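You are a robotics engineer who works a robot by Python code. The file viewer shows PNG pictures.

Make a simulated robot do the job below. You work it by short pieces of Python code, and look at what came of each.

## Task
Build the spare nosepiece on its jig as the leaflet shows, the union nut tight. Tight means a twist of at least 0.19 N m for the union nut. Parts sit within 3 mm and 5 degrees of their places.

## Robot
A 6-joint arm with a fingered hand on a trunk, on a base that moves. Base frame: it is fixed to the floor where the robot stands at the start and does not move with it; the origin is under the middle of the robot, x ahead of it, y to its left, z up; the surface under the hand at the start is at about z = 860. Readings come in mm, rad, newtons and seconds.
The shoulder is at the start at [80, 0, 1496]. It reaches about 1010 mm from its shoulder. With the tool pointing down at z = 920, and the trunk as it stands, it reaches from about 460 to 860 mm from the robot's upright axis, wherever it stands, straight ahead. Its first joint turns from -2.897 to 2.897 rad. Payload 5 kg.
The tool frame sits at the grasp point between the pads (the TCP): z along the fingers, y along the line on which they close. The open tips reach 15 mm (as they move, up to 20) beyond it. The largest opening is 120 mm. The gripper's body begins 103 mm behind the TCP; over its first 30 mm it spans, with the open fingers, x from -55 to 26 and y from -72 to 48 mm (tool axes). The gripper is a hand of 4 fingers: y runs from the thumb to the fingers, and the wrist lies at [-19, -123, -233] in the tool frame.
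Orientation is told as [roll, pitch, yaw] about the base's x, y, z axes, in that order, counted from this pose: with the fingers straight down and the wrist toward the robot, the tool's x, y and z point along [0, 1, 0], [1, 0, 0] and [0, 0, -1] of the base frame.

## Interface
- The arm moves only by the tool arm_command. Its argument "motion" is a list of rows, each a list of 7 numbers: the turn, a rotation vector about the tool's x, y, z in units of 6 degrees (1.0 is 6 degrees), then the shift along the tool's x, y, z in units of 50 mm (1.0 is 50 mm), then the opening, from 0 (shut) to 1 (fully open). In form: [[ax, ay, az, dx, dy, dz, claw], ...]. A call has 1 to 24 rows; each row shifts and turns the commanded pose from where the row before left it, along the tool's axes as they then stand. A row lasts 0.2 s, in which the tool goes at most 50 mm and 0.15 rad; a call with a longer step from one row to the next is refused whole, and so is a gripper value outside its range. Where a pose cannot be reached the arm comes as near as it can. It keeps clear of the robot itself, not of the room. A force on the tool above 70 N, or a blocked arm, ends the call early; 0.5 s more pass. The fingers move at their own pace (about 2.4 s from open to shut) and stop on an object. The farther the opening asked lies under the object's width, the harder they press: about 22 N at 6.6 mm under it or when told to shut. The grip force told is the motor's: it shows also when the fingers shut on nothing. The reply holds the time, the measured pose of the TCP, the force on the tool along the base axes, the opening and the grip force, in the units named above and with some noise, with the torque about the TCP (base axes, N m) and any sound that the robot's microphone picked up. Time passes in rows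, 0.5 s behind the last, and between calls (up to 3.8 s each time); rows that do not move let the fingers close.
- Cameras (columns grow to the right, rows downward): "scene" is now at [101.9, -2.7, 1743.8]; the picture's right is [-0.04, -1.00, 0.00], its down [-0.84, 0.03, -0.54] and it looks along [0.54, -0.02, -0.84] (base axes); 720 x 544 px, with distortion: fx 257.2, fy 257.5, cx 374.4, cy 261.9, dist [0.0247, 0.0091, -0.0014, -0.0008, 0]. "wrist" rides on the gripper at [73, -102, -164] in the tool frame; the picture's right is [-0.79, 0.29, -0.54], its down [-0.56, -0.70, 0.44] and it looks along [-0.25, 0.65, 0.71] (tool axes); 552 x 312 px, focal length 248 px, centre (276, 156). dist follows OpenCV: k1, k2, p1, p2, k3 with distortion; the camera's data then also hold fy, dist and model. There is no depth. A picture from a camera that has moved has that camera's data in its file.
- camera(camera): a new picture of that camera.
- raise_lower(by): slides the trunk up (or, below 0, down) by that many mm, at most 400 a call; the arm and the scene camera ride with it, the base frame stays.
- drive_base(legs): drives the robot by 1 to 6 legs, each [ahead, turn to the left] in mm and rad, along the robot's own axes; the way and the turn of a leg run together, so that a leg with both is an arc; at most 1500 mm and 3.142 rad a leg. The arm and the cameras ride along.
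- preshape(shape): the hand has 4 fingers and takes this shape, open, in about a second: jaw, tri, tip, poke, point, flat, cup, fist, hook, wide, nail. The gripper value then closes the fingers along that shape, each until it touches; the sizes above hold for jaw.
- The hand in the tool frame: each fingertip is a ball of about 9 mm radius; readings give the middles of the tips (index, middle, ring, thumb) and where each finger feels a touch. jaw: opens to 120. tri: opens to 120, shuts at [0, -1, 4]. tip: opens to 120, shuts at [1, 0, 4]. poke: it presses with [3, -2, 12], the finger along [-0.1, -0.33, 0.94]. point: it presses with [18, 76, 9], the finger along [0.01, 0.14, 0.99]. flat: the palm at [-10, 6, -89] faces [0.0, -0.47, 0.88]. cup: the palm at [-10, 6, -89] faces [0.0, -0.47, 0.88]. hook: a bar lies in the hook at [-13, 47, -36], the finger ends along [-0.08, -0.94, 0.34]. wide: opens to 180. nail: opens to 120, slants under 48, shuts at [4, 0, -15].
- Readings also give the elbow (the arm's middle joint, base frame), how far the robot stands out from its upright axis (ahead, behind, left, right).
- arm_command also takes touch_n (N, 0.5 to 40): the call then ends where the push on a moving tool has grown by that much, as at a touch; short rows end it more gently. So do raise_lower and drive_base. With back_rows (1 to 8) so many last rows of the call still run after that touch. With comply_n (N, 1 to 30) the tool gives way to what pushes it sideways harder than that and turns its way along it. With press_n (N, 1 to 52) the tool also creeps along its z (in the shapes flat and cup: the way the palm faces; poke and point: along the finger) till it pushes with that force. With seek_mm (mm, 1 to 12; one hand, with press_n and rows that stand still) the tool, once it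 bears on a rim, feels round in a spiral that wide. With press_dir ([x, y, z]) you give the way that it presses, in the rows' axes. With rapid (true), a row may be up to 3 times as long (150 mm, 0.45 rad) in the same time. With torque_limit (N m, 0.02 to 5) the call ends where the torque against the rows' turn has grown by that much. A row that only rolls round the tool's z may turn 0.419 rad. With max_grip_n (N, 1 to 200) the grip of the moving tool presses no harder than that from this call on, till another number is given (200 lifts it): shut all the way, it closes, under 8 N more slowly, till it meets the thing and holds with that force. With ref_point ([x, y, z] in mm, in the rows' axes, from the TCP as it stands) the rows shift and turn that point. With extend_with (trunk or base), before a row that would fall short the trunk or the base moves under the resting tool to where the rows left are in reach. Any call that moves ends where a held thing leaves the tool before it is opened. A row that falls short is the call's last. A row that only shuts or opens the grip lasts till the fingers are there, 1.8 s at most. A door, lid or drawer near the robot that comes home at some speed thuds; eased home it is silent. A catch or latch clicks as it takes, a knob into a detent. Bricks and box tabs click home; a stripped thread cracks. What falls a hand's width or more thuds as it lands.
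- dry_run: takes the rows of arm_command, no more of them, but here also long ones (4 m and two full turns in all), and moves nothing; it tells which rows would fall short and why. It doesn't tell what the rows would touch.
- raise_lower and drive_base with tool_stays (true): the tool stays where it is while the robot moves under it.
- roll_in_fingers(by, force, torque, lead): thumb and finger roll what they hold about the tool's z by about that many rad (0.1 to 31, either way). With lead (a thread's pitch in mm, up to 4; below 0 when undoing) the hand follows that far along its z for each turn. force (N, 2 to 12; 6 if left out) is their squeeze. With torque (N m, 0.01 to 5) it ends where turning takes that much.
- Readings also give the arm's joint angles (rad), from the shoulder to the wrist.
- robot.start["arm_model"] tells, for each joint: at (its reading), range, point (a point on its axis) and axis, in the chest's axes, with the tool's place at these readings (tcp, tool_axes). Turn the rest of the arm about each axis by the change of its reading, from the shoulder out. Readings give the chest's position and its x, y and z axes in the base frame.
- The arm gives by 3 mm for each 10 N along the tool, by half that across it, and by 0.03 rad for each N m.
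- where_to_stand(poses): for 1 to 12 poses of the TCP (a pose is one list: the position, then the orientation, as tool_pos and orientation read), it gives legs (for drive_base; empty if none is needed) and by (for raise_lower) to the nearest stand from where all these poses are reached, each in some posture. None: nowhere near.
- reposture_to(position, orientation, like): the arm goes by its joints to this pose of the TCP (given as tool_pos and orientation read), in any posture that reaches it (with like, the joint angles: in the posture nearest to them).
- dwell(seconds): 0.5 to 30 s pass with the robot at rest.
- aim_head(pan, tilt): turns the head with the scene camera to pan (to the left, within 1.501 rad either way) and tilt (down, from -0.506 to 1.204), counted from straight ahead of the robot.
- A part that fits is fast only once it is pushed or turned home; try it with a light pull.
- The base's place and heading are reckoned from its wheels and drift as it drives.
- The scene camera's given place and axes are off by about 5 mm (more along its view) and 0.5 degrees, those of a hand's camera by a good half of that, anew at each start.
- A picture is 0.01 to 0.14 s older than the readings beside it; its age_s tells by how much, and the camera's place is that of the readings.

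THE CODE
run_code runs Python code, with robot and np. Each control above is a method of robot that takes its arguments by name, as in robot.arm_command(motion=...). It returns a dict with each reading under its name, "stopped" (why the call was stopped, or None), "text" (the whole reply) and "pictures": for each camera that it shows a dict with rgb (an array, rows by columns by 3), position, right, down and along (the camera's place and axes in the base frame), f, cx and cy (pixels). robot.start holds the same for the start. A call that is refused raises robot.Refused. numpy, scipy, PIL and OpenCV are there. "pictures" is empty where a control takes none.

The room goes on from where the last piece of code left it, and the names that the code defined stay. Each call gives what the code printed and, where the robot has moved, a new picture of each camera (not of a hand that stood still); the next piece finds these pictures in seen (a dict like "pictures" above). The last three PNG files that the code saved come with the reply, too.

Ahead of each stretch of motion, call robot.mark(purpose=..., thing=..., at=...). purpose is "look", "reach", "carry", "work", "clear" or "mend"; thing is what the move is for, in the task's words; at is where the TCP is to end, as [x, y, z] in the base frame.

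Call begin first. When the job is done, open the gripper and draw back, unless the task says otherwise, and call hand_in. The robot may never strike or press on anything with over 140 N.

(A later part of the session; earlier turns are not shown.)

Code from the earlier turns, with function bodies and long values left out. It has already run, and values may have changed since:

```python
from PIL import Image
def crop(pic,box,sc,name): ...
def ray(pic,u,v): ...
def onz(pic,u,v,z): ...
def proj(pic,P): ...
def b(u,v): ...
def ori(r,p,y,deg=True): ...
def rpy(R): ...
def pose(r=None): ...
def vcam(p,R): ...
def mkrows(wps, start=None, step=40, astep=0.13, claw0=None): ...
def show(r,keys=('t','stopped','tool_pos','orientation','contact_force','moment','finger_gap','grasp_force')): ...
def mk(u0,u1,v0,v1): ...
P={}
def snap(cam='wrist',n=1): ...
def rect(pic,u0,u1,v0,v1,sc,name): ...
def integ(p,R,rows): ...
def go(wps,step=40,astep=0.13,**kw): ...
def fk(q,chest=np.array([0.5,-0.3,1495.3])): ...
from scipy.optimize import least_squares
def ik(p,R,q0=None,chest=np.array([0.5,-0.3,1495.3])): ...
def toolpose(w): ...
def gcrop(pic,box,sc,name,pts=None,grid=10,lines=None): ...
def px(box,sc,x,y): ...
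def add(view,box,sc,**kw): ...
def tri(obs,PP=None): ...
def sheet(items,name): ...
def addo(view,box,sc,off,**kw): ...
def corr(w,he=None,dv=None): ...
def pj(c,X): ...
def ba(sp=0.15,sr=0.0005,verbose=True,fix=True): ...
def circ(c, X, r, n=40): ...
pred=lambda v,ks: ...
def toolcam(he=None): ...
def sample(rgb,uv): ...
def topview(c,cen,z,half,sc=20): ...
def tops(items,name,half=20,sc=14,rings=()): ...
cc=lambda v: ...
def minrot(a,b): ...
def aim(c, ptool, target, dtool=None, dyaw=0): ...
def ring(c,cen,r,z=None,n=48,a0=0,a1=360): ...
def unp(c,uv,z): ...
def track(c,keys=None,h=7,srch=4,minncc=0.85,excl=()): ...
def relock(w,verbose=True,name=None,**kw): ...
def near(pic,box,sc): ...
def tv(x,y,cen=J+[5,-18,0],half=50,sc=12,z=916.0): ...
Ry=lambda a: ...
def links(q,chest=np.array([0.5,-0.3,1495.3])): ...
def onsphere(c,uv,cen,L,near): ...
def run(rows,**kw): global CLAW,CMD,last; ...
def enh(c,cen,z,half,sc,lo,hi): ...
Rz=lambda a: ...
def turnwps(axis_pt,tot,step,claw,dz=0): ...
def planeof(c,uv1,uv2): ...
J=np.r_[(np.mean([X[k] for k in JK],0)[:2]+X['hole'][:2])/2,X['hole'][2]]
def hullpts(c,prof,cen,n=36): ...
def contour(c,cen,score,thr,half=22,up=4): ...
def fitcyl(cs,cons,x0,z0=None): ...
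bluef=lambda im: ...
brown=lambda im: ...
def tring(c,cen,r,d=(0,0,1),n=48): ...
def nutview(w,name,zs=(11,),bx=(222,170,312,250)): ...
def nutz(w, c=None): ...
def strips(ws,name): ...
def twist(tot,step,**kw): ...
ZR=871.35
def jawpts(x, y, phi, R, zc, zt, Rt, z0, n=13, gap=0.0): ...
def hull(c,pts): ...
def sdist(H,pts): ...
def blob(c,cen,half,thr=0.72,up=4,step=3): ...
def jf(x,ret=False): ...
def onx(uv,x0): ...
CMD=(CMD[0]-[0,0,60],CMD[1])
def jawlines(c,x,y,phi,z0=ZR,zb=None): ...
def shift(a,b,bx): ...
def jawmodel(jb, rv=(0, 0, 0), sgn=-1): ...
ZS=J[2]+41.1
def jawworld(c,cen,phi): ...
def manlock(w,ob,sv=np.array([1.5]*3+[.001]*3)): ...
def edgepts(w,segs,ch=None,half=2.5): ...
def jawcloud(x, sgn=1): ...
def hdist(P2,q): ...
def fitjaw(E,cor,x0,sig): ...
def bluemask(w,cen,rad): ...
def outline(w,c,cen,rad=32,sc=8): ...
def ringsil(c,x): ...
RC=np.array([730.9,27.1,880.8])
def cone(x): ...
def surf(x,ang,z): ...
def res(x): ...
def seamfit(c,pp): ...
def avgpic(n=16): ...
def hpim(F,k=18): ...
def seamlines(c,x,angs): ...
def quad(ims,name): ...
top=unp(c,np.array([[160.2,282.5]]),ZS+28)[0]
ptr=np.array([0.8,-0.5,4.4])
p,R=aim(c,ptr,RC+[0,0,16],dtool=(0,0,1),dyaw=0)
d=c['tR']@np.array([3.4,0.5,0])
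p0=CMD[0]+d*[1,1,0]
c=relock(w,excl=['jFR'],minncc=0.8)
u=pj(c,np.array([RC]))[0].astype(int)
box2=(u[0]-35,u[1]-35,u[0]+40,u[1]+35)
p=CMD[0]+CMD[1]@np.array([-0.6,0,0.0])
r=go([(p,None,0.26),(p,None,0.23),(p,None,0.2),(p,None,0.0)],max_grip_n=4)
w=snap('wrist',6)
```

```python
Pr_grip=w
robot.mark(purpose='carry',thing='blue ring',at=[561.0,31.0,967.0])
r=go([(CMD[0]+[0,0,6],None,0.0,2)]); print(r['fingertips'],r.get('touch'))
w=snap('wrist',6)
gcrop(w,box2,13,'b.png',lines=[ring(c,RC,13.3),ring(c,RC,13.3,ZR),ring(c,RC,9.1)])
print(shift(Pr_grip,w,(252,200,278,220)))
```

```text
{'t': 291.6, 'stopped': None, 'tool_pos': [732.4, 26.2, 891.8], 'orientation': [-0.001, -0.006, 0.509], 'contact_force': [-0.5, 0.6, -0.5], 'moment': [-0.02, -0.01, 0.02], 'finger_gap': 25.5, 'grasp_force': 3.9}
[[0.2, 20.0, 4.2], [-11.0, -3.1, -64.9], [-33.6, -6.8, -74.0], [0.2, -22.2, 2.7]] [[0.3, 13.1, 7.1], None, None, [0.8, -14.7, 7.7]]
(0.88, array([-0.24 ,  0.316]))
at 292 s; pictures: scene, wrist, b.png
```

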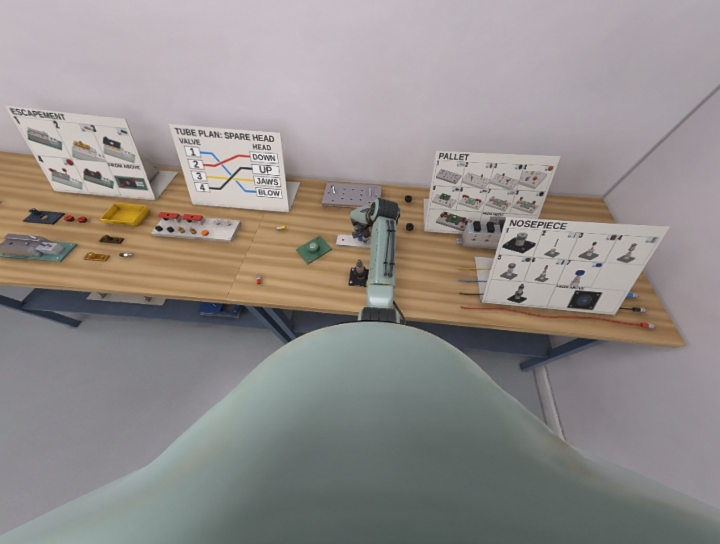

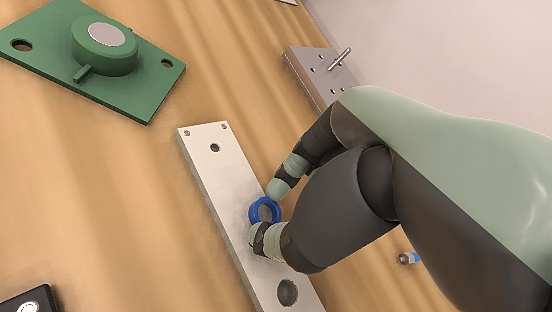

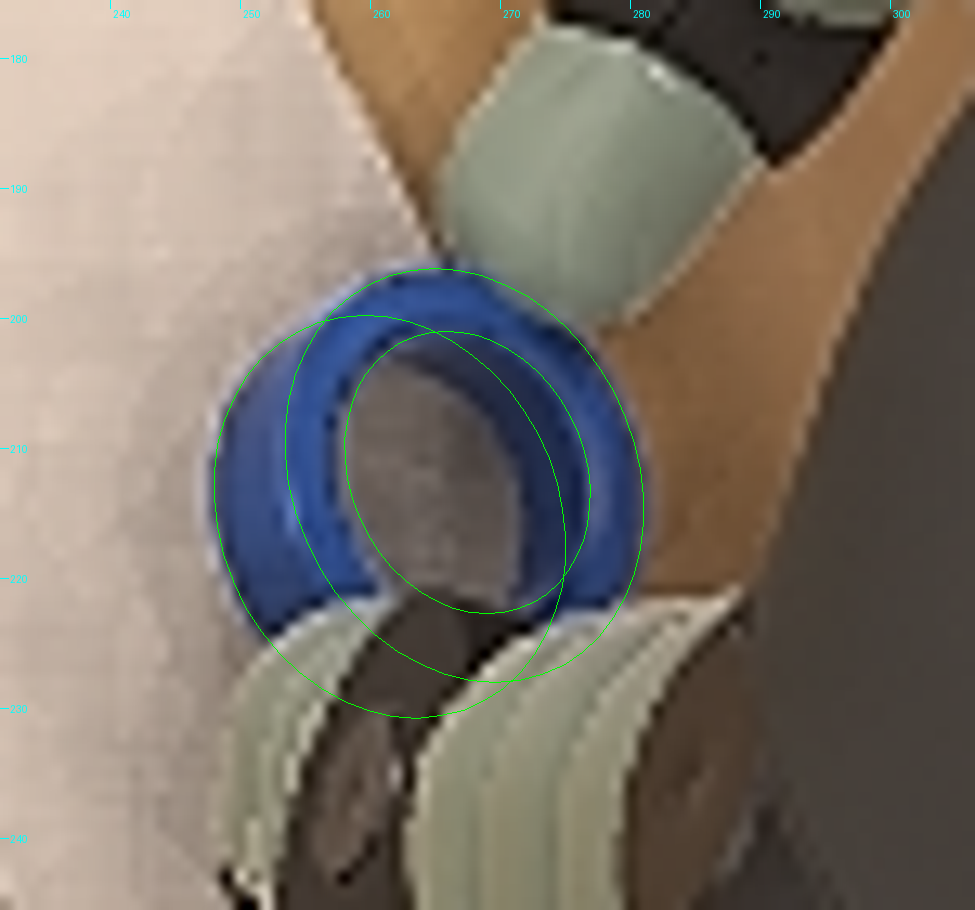

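```python
w0=w
for i in range(2):
    r=robot.dwell(seconds=2); w=snap('wrist',4)
    print(r['fingertips'],r.get('touch'),r['finger_gap'],r['grasp_force'],shift(w0,w,(252,200,278,220)))
```

```text
[[0.2, 20.0, 4.2], [-11.0, -3.1, -64.9], [-33.6, -6.8, -74.0], [0.2, -22.2, 2.7]] [[-0.2, 12.8, 5.4], None, None, [1.5, -14.0, 6.4]] 25.5 3.9 (0.966, array([ 0.1  , -0.251]))
[[0.2, 20.0, 4.2], [-11.0, -3.1, -64.9], [-33.6, -6.8, -74.0], [0.2, -22.2, 2.7]] [[-0.1, 13.2, 6.3], None, None, [0.8, -14.0, 6.0]] 25.5 4.1 (0.966, array([ 0.089, -0.214]))
at 296 s; pictures: scene, wrist
```

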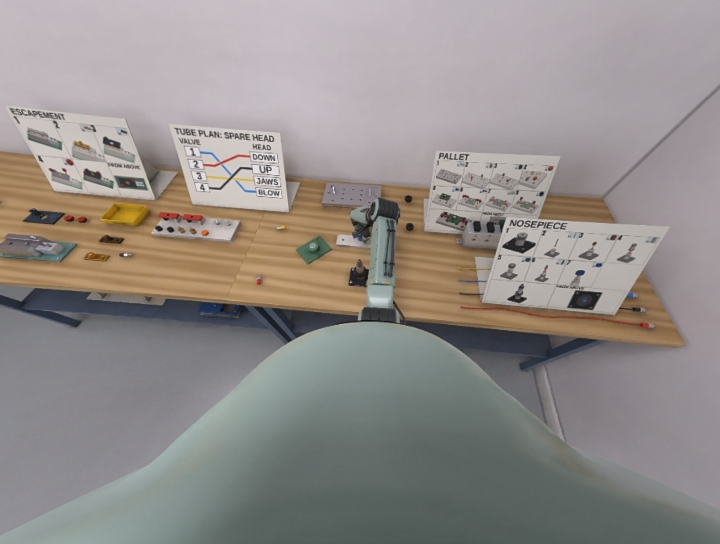

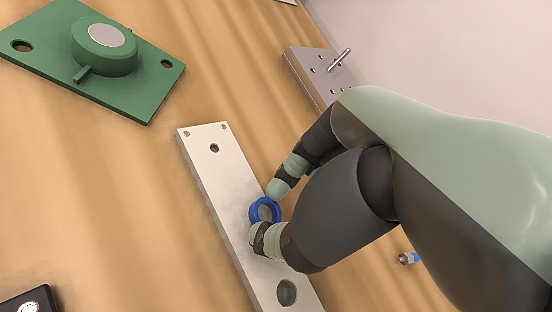

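```python
Pr_held=w
rt=np.array([0.3,-0.8,6.0])  # ring top centre in tool
Rr=CMD[1]
ph=np.array([J[0]-0.2,J[1]-0.5,ZS+28+8+9.5])-Rr@rt+np.array([-0.5,-1.5,3]); print(ph)
p0=CMD[0].copy()
wps=[(p0+[0,0,8],None,0.0,4),(p0+[-3,0,26],None,0.0,9),(p0+[-25,0,70],None,0.0,17),(np.array([650,29,1010.]),None,0.0,19),(ph+[25,0,8],None,0.0,19),(ph+[6,0,2],None,0.0,10),(ph,None,0.0,4)]
rows=mkrows(wps,start=CMD); print(len(rows))
t=robot.dry_run(motion=rows)['text']; print(t)
if t.startswith('every row'):
    r=run(rows); show(r); print(r['fingertips'],r.get('touch'))
    w=snap('wrist',6); c=relock(w,excl=['jFR'],minncc=0.8)
    print(c['tp'],np.degrees(rpy(c['tR'])),CMD[0])
    print('ring top',c['tp']+c['tR']@rt-[J[0],J[1],ZS])
    box2=(222,180,297,250)
    gcrop(w,box2,13,'b.png',lines=[tring(c,rt,13.3),tring(c,rt+[0,0,9.5],13.3),tring(c,rt,9.1),ring(c,J,12.9,ZS),ring(c,top,4.4)])
```

```text
[ 561.09    29.526 1006.753]
20
every row is in reach
fingertips at the last pose, as now bent (base frame): [[579.0, 42.0, 1000.0], [565.0, 21.0, 1068.0], [572.0, -1.0, 1077.0], [543.0, 21.0, 1000.0]]
{'t': 299.8, 'stopped': None, 'tool_pos': [561.9, 29.4, 1003.8], 'orientation': [-0.001, -0.006, 0.509], 'contact_force': [-0.5, -0.1, 0.7], 'moment': [0.0, -0.01, 0.0], 'finger_gap': 25.5, 'grasp_force': 3.9}
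[[0.2, 20.0, 4.2], [-11.0, -3.1, -64.9], [-33.6, -6.8, -74.0], [0.2, -22.2, 2.7]] [[-0.7, 13.1, 6.4], None, None, [1.0, -13.7, 7.1]]
relock 14 [ 0.507 -0.259 -0.167] [-0.227  0.071 -0.011] rms 0.12 {'jFL': [0.1, 0.0], 'jNL': [0.0, -0.0], 'jNR': [-0.1, -0.1], 'cFL': [0.1, 0.0]}
[ 562.136   31.303 1003.196] [ 0.02  -0.15  29.157] [ 561.09    29.526 1006.753]
ring top [ 0.367 -0.189 44.939]
at 300 s; pictures: scene, wrist, b.png
```

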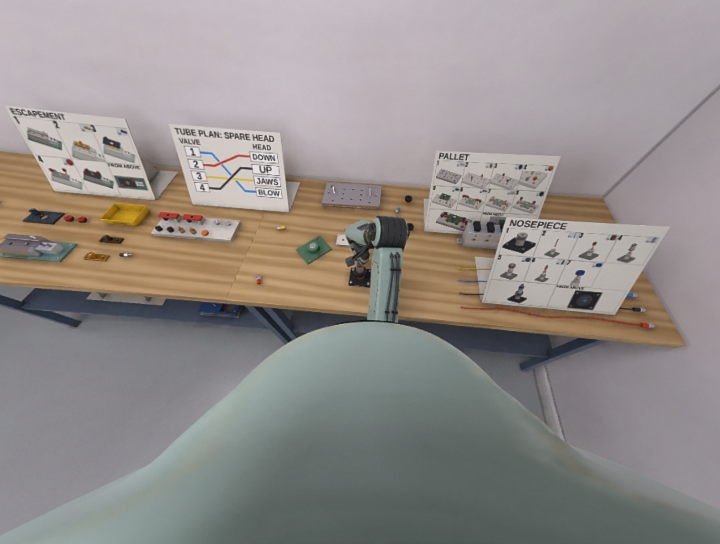

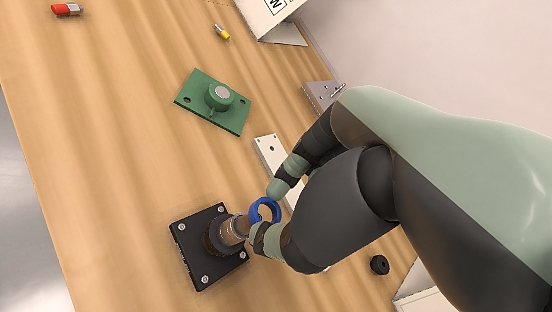

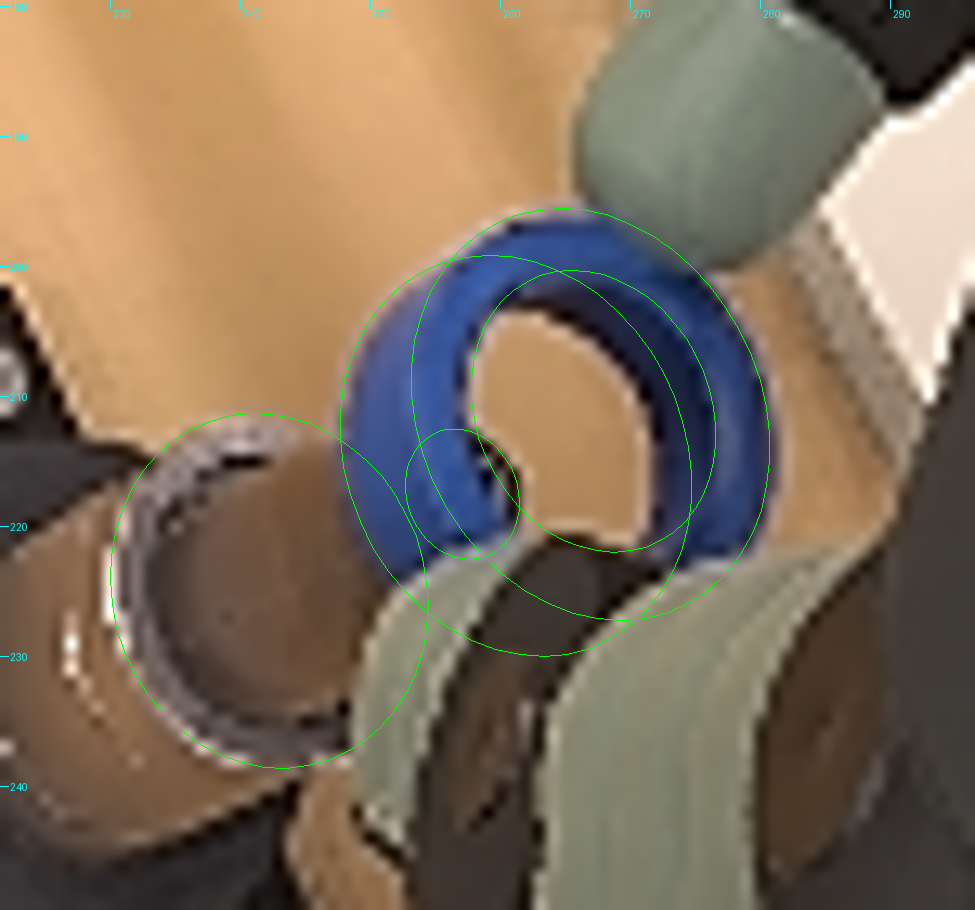

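```python
rt=np.array([-0.1,-1.05,6.0])
p0=CMD[0]+[-0.5,0.15,0]
r=go([(p0+[0,0,-12],None,0.0,4),(p0+[0,0,-20.5],None,0.0,2.2)],touch_n=2); print(r['fingertips'],r.get('touch'))
w=snap('wrist',6); c=relock(w,excl=['jFR'],minncc=0.8)
print(c['tp'],np.degrees(rpy(c['tR'])),CMD[0])
print('ring top',c['tp']+c['tR']@rt-[J[0],J[1],ZS])
gcrop(w,box2,13,'b.png',lines=[tring(c,rt,13.3),tring(c,rt+[0,0,9.5],13.3),tring(c,rt,9.1),ring(c,J,12.9,ZS),ring(c,top,4.4)])
```

```text
{'t': 301.7, 'stopped': None, 'tool_pos': [561.1, 31.5, 982.5], 'orientation': [-0.001, -0.004, 0.509], 'contact_force': [0.7, -0.5, 0.1], 'moment': [0.0, 0.0, 0.01], 'finger_gap': 25.5, 'grasp_force': 4.0}
[[0.2, 20.0, 4.2], [-11.0, -3.1, -64.9], [-33.6, -6.8, -74.0], [0.2, -22.2, 2.7]] [[-0.5, 13.2, 5.8], None, None, [1.2, -14.1, 6.6]]
relock 14 [-0.521  0.892 -0.058] [0.277 0.185 0.471] rms 0.16 {'jFL': [0.1, 0.0], 'jNL': [0.1, -0.0], 'jNR': [-0.1, -0.2], 'cFL': [-0.0, 0.2]}
[560.444  33.113 983.392] [-0.051 -0.082 29.145] [560.59   29.676 986.253]
ring top [-1.35   1.139 25.136]
at 302 s; pictures: scene, wrist, b.png
```

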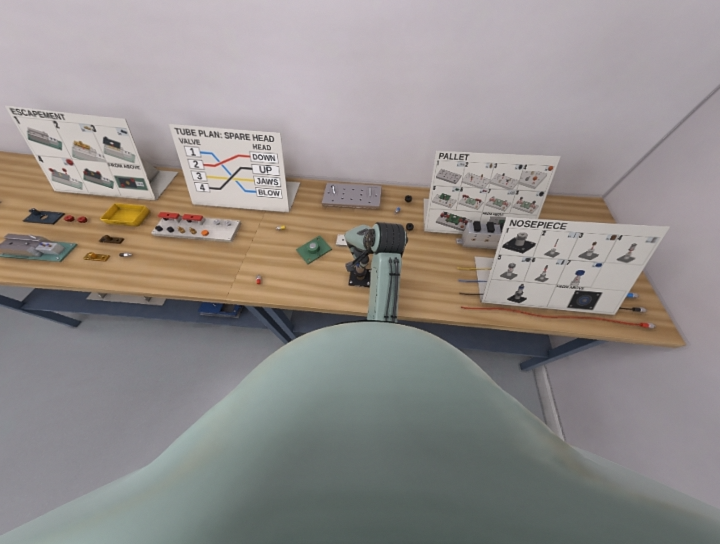

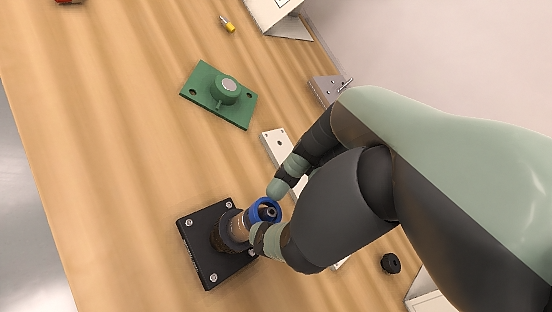

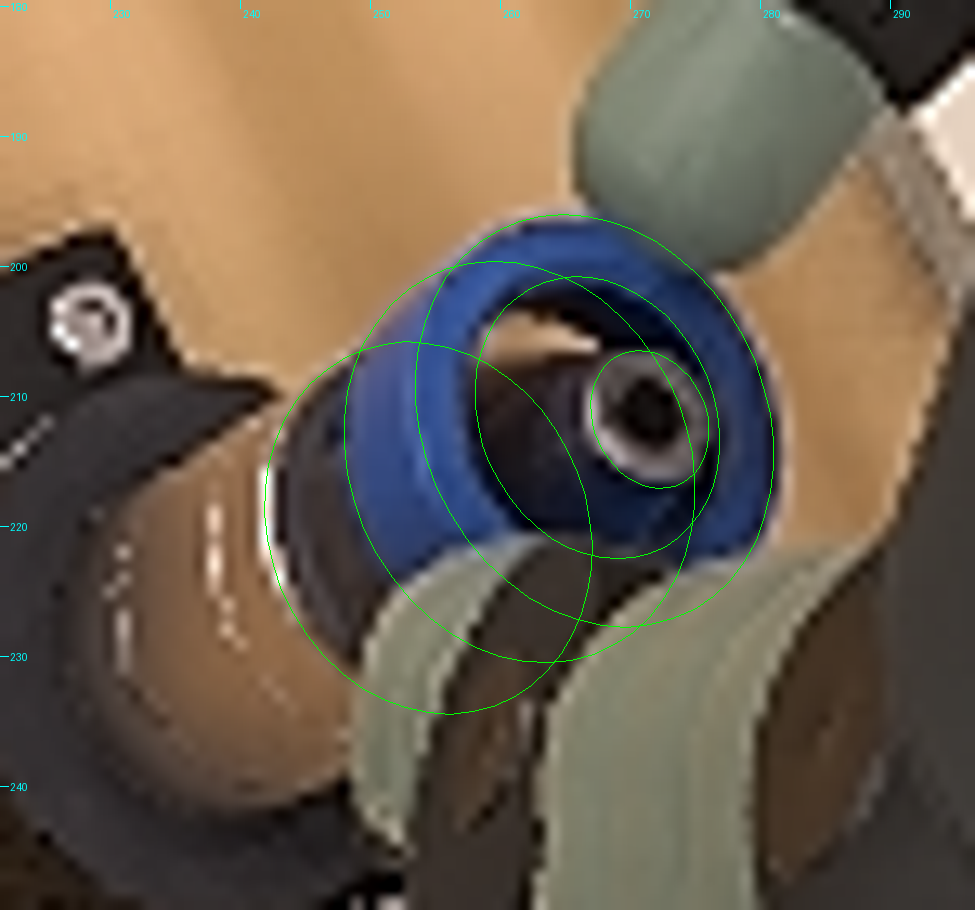

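```python
p0=CMD[0]+[1.0,-1.5,0]
r=go([(p0+[0,0,-1.5],None,0.0,1.2),(p0+[0,0,-12.5],None,0.0,1.2),(p0+[0,0,-17],None,0.0,0.7)],touch_n=2.5); print(r['fingertips'],r.get('touch'))
w=snap('wrist',6); c=relock(w,excl=['jFR'],minncc=0.8)
print(c['tp'],np.degrees(rpy(c['tR'])),CMD[0])
print('ring top',c['tp']+c['tR']@rt-[J[0],J[1],ZS])
gcrop(w,box2,13,'b.png',lines=[ring(c,J,13.3,ZS+9.5),ring(c,J,12.9,ZS),ring(c,top,4.4)]); gcrop(w,box2,13,'a.png')
```

```text
{'t': 305.8, 'stopped': None, 'tool_pos': [564.0, 30.4, 967.5], 'orientation': [-0.001, -0.006, 0.509], 'contact_force': [-0.3, -0.2, 2.3], 'moment': [-0.04, 0.0, -0.02], 'finger_gap': 25.6, 'grasp_force': 4.7}
[[0.2, 20.0, 4.2], [-11.0, -3.1, -64.9], [-33.6, -6.8, -74.0], [0.2, -22.2, 2.7]] [[0.4, 12.8, 5.8], None, None, [1.1, -14.2, 6.3]]
relock 14 [-0.274  0.184 -1.3  ] [-0.173  0.29  -0.122] rms 0.13 {'jFL': [0.1, -0.0], 'jNL': [-0.1, -0.1], 'jNR': [-0.1, -0.1], 'cFL': [-0.1, 0.1]}
[562.535  31.434 967.332] [ 0.065 -0.149 29.189] [561.59   28.176 969.253]
ring top [ 0.741 -0.525  9.075]
at 306 s; pictures: scene, wrist, b.png, a.png
```

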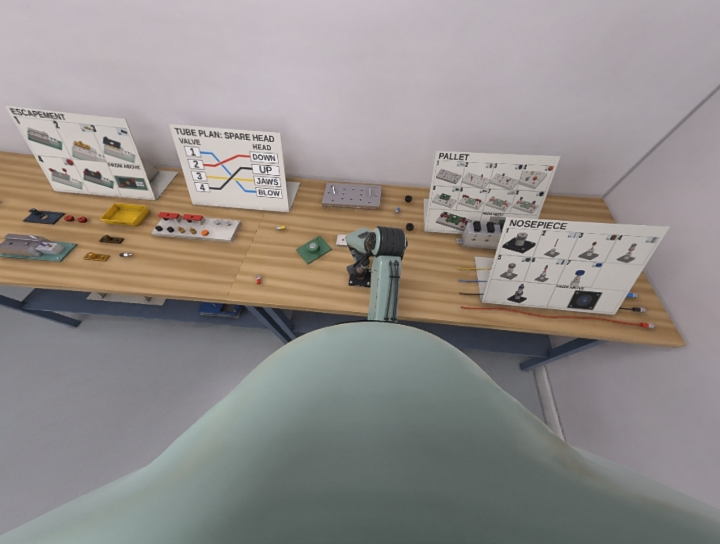

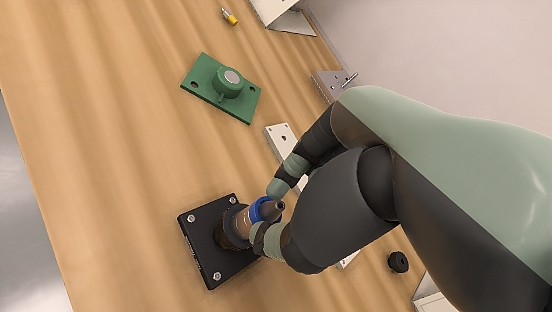

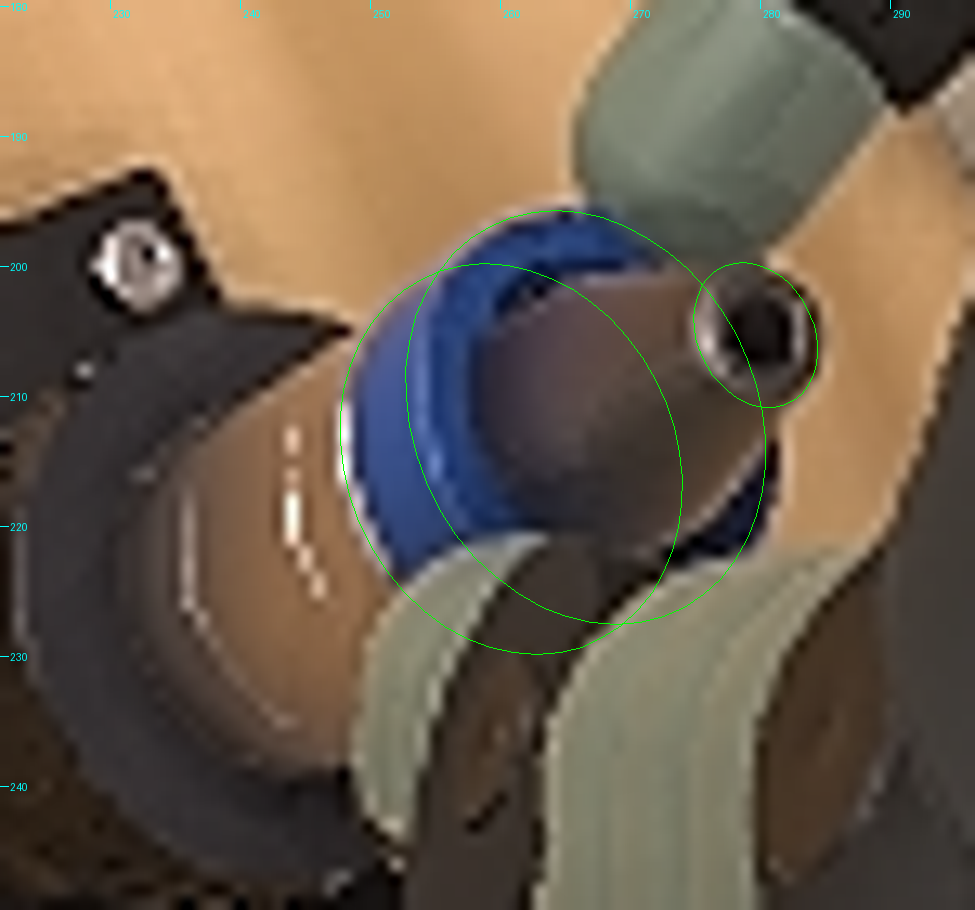

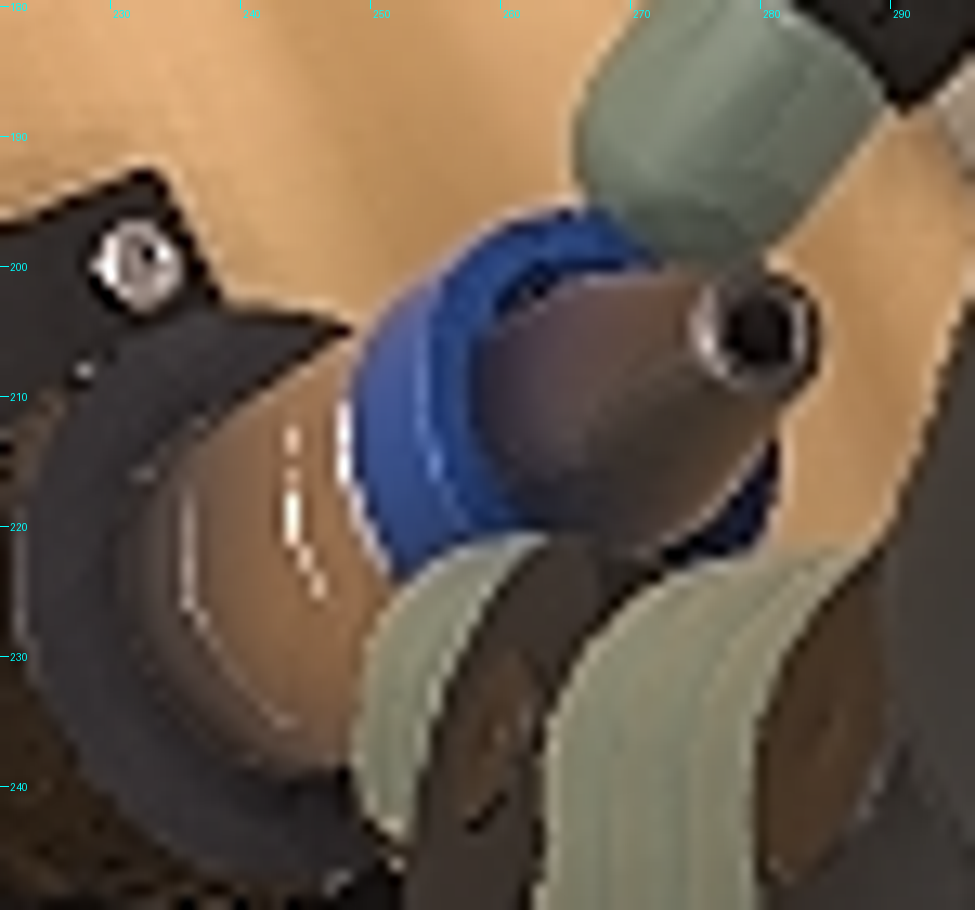

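```python
p0=CMD[0].copy()
robot.mark(purpose='clear',thing='blue ring',at=[650.0,22.0,1015.0])
r=go([(p0+[0,0,0.4],None,0.18),(p0+[0,0,0.6],None,0.23),(p0+[0,0,0.8],None,0.28),(p0+[0,0,2.0],None,0.31),(p0+[0,0,12],None,0.33,5),(p0+[0,0,40],None,0.38,14),(np.array([590,26,1022.]),None,0.45,20),(np.array([650,22,1015.]),None,0.6,22)])
TE=avgpic(16); c=relock(TE,excl=['jFR'],minncc=0.8); cTE=c
print(c['tp'],np.degrees(rpy(c['tR'])),CMD[0],c['position']-[J[0],J[1],ZS])
u=pj(c,np.array([[J[0],J[1],ZS+8]]))[0].astype(int); box2=(u[0]-32,u[1]-30,u[0]+30,u[1]+30)
gcrop(hpim(TE['F']),box2,15,'b.png'); gcrop(TE,box2,15,'a.png',lines=[ring(c,J,13.3,ZS+9.5),ring(c,top,4.4)])
```

```text
{'t': 309.5, 'stopped': None, 'tool_pos': [652.0, 20.6, 1012.6], 'orientation': [0.001, -0.002, 0.509], 'contact_force': [0.1, -0.6, 0.1], 'moment': [0.0, 0.0, 0.03], 'finger_gap': 70.3, 'grasp_force': 0.0}
relock 16 [ 0.255 -0.401  0.227] [-0.126  0.308  0.453] rms 0.31 {'jFL': [-0.0, 0.3], 'jNL': [-0.0, -0.1], 'cFL': [0.3, -0.2], 'g2': [-0.7, -0.1], 'g3': [-1.3, -0.1]}
[ 651.576   23.442 1012.512] [ 0.116  0.066 29.302] [ 650.   22. 1015.] [-32.445   6.17  224.335]
at 310 s; pictures: scene, wrist, b.png, a.png
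```

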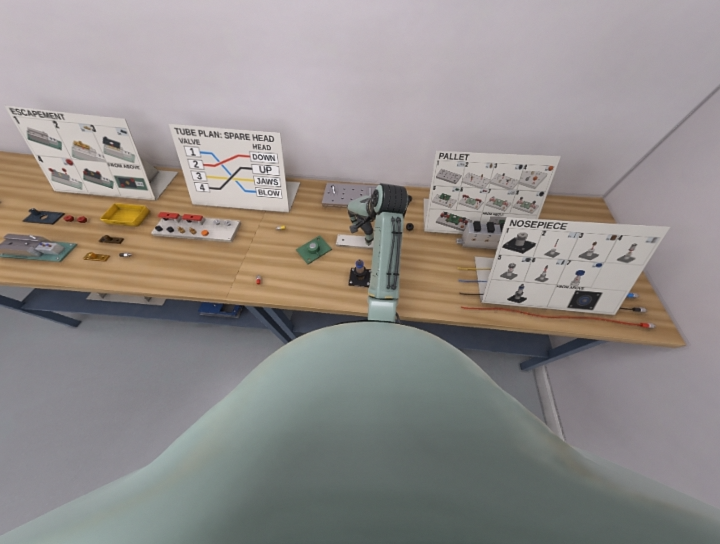

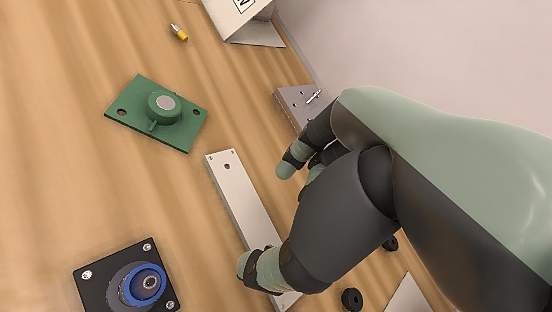

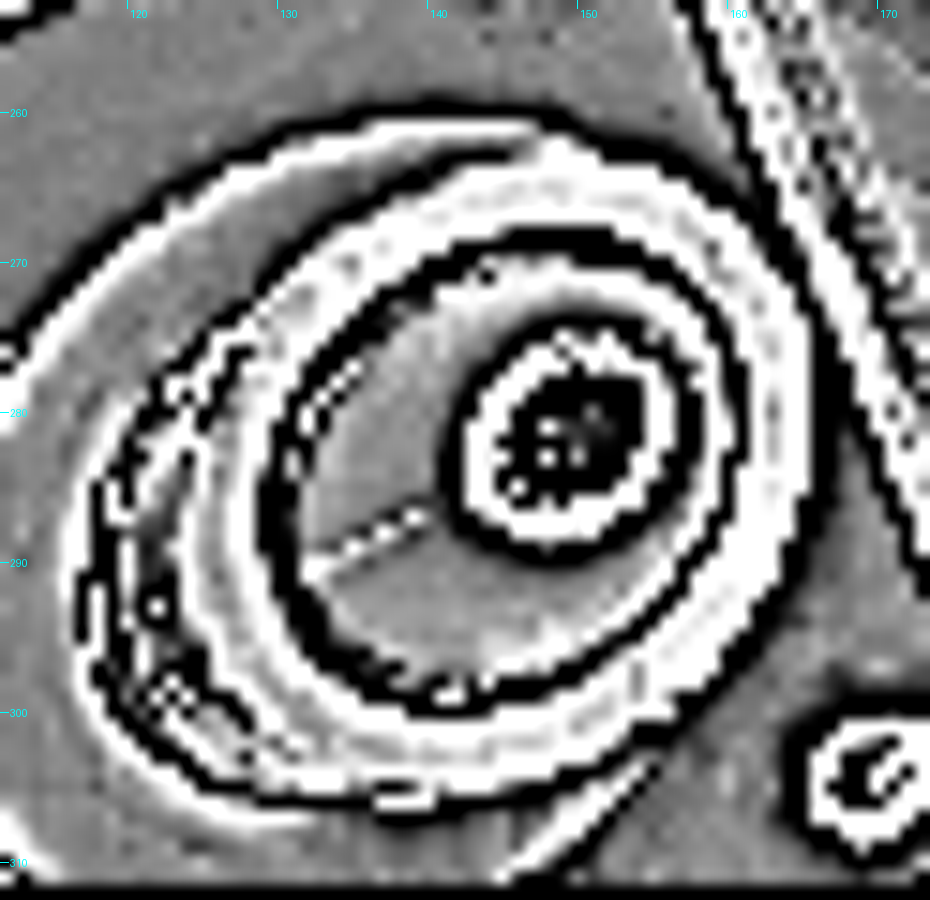

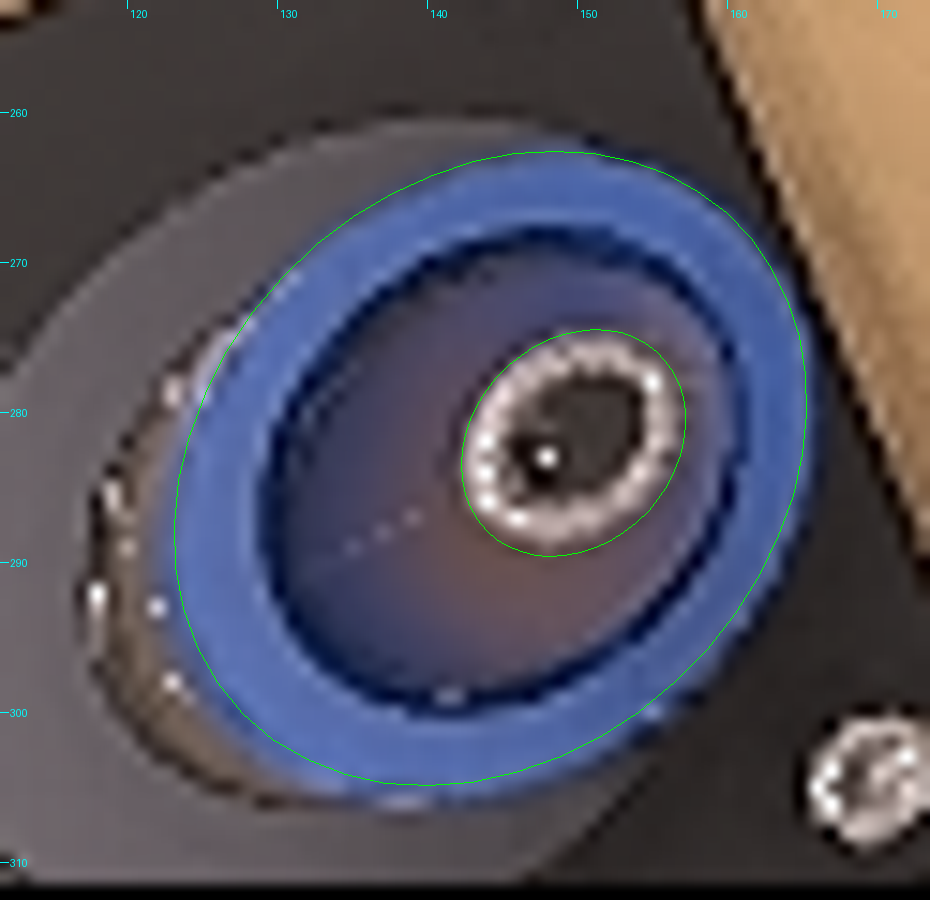

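```python
top2=unp(c,np.array([[149.6,281.7]]),ZS+28)[0]; print(top2-[J[0],J[1],ZS])
CZ=np.array([top2[0],top2[1],8.7,ZS+11.7,ZS+28,4.4]); out=[]
for q in[(133,290.2),(135,289),(137,288),(139,287)]:
    o=least_squares(lambda a:pj(c,np.array([surf(CZ,a[0],a[1])]))[0]-q,[172,ZS+14]); out.append((q[0],q[1],o.x[1]-ZS)); print(round(o.x[0]-180,1),round(o.x[1]-ZS,1))
seamfit(c,out+[(149.6,281.7,28)])
s=snap('scene',8)
gcrop(s,(470,205,680,325),6,'a.png',grid=0)
s0=robot.start['pictures']['scene']
A=Image.fromarray(s0['rgb']); B=Image.fromarray(s['rgb'])
S=Image.new('RGB',(1440,1000)); S.paste(A.crop((0,90,720,340)).resize((1440,500),Image.BICUBIC),(0,0)); S.paste(B.crop((0,100,720,350)).resize((1440,500),Image.BICUBIC),(0,500)); S.save('b.png')
print([k for k in P])
```

```text
[-0.372 -0.506 28.   ]
-9.1 13.7
-10.0 16.9
-10.1 20.0
-10.2 23.1
seam heading -9.5 offset -0.55 [ 0.09 -0.03 -0.04 -0.04  0.02]
['w1', 's1', 'wA', 'wB', 'v1', 'v2', 'w0', 'v3', 'v4', 'v5', 'v6', 'v7', 'v8', 'v9', 'v10', 'v11', 'v12', 'v13', 'v14', 'v15', 'v16', 'v17', 'v18', 'v19', 'v20', 't1', 'v21', 'v22', 't2', 'v23', 'v24', 'v25', 't3', 'v26', 't4', 'v27', 't5', 'v28', 'v29', 'n0', 'n1', 'n2', 'v30', 'n3', 't6', 'v31']
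at 310 s; pictures: a.png, b.png
```

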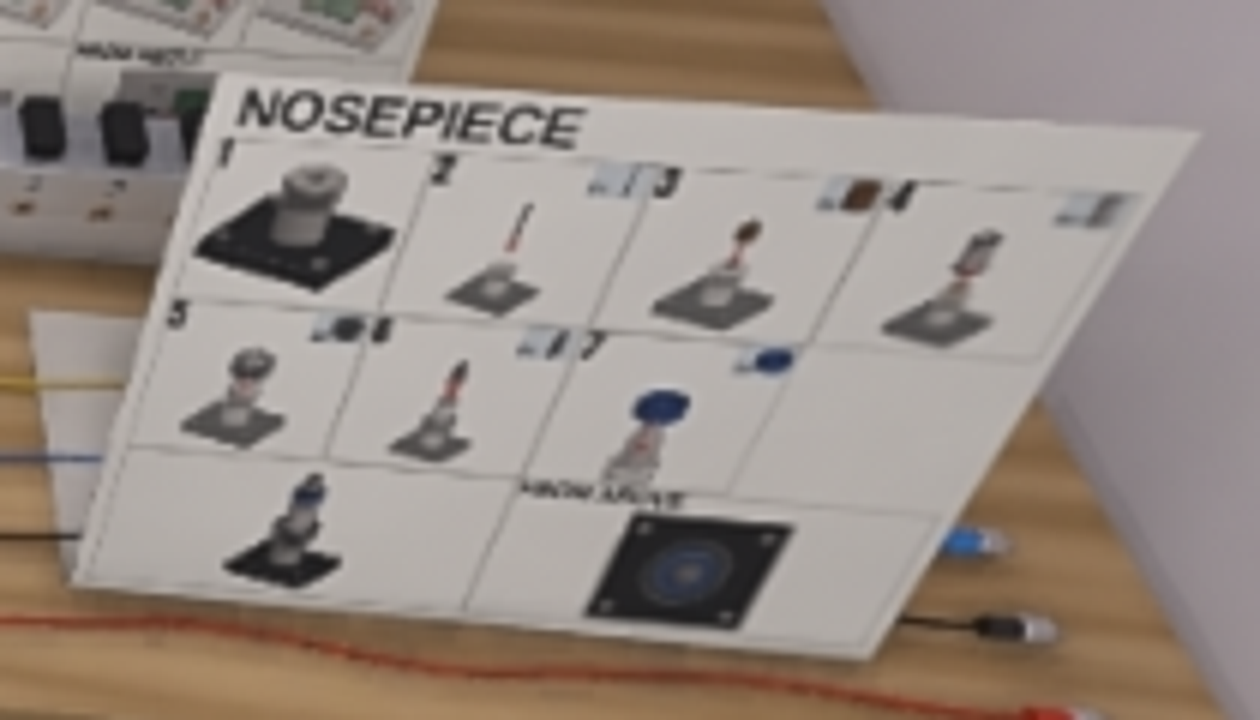

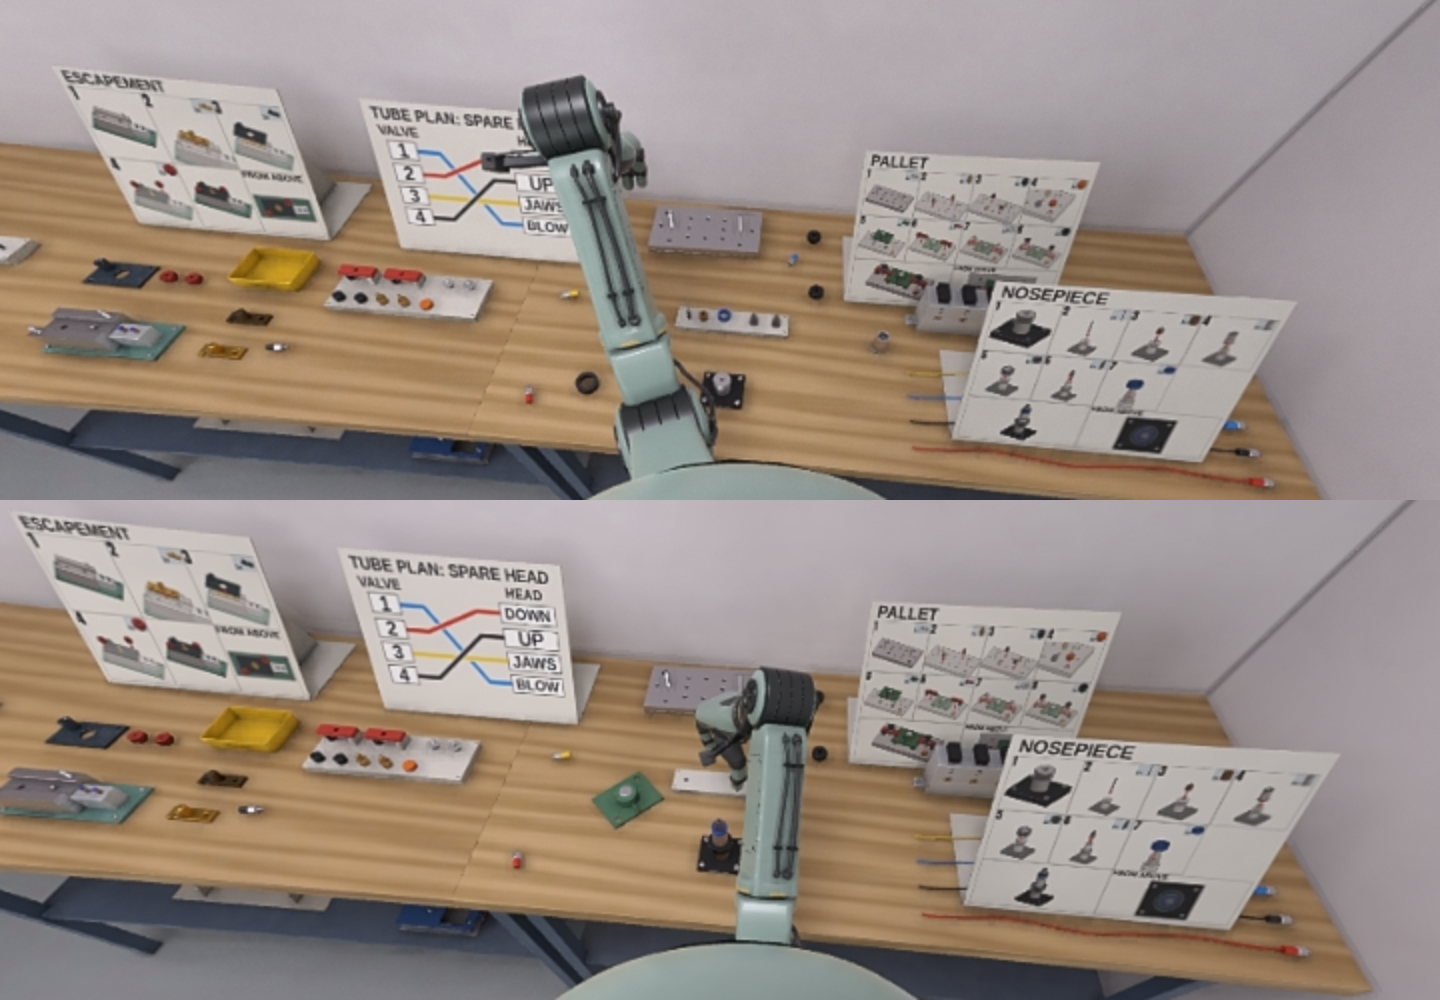

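```python
robot.mark(purpose='clear',thing='nosepiece',at=[650.0,0.0,1110.0])
r=go([(np.array([650,0,1110.]),None,1.0,25)])
w=snap('wrist',6); c=relock(w,excl=['jFR'],minncc=0.8,verbose=False)
u=pj(c,np.array([[J[0],J[1],ZS]]))[0].astype(int)
gcrop(w,(u[0]-45,u[1]-40,u[0]+45,u[1]+40),10,'a.png',grid=0)
s=snap('scene',6); gcrop(s,(320,225,410,300),10,'b.png',grid=0)
```

```text
{'t': 310.8, 'stopped': None, 'tool_pos': [650.2, 0.5, 1107.5], 'orientation': [0.001, -0.004, 0.506], 'contact_force': [-0.5, -0.2, -0.4], 'moment': [-0.01, 0.0, -0.03], 'finger_gap': 105.0, 'grasp_force': 0.0}
at 311 s; pictures: scene, wrist, a.png, b.png
```

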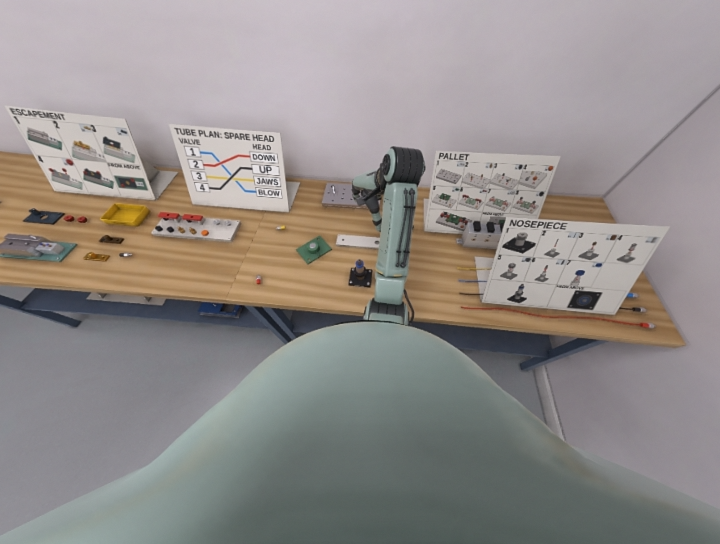

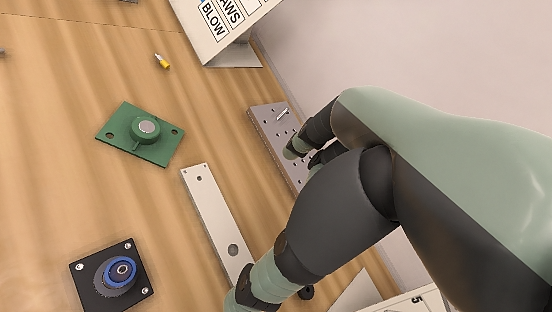

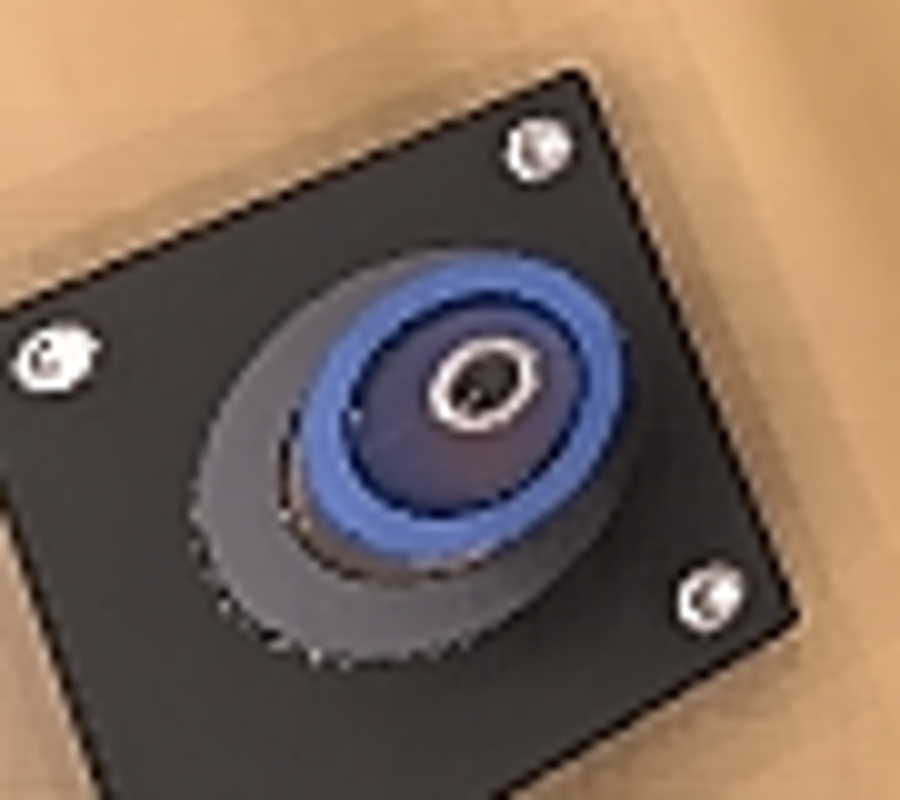

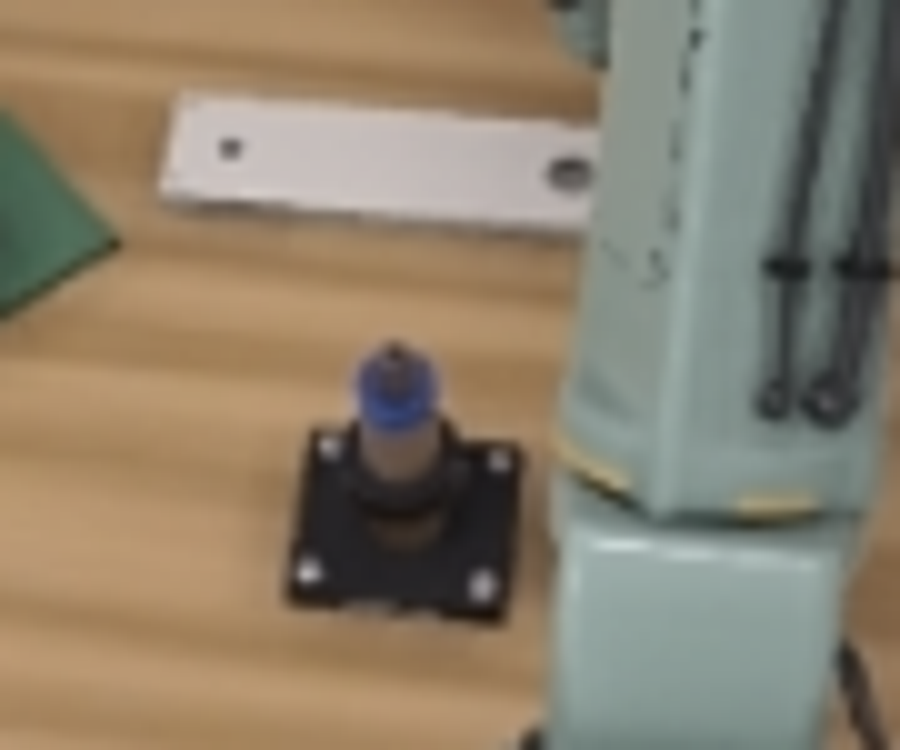

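Request:
hand_in()

```text
Handed in.
```

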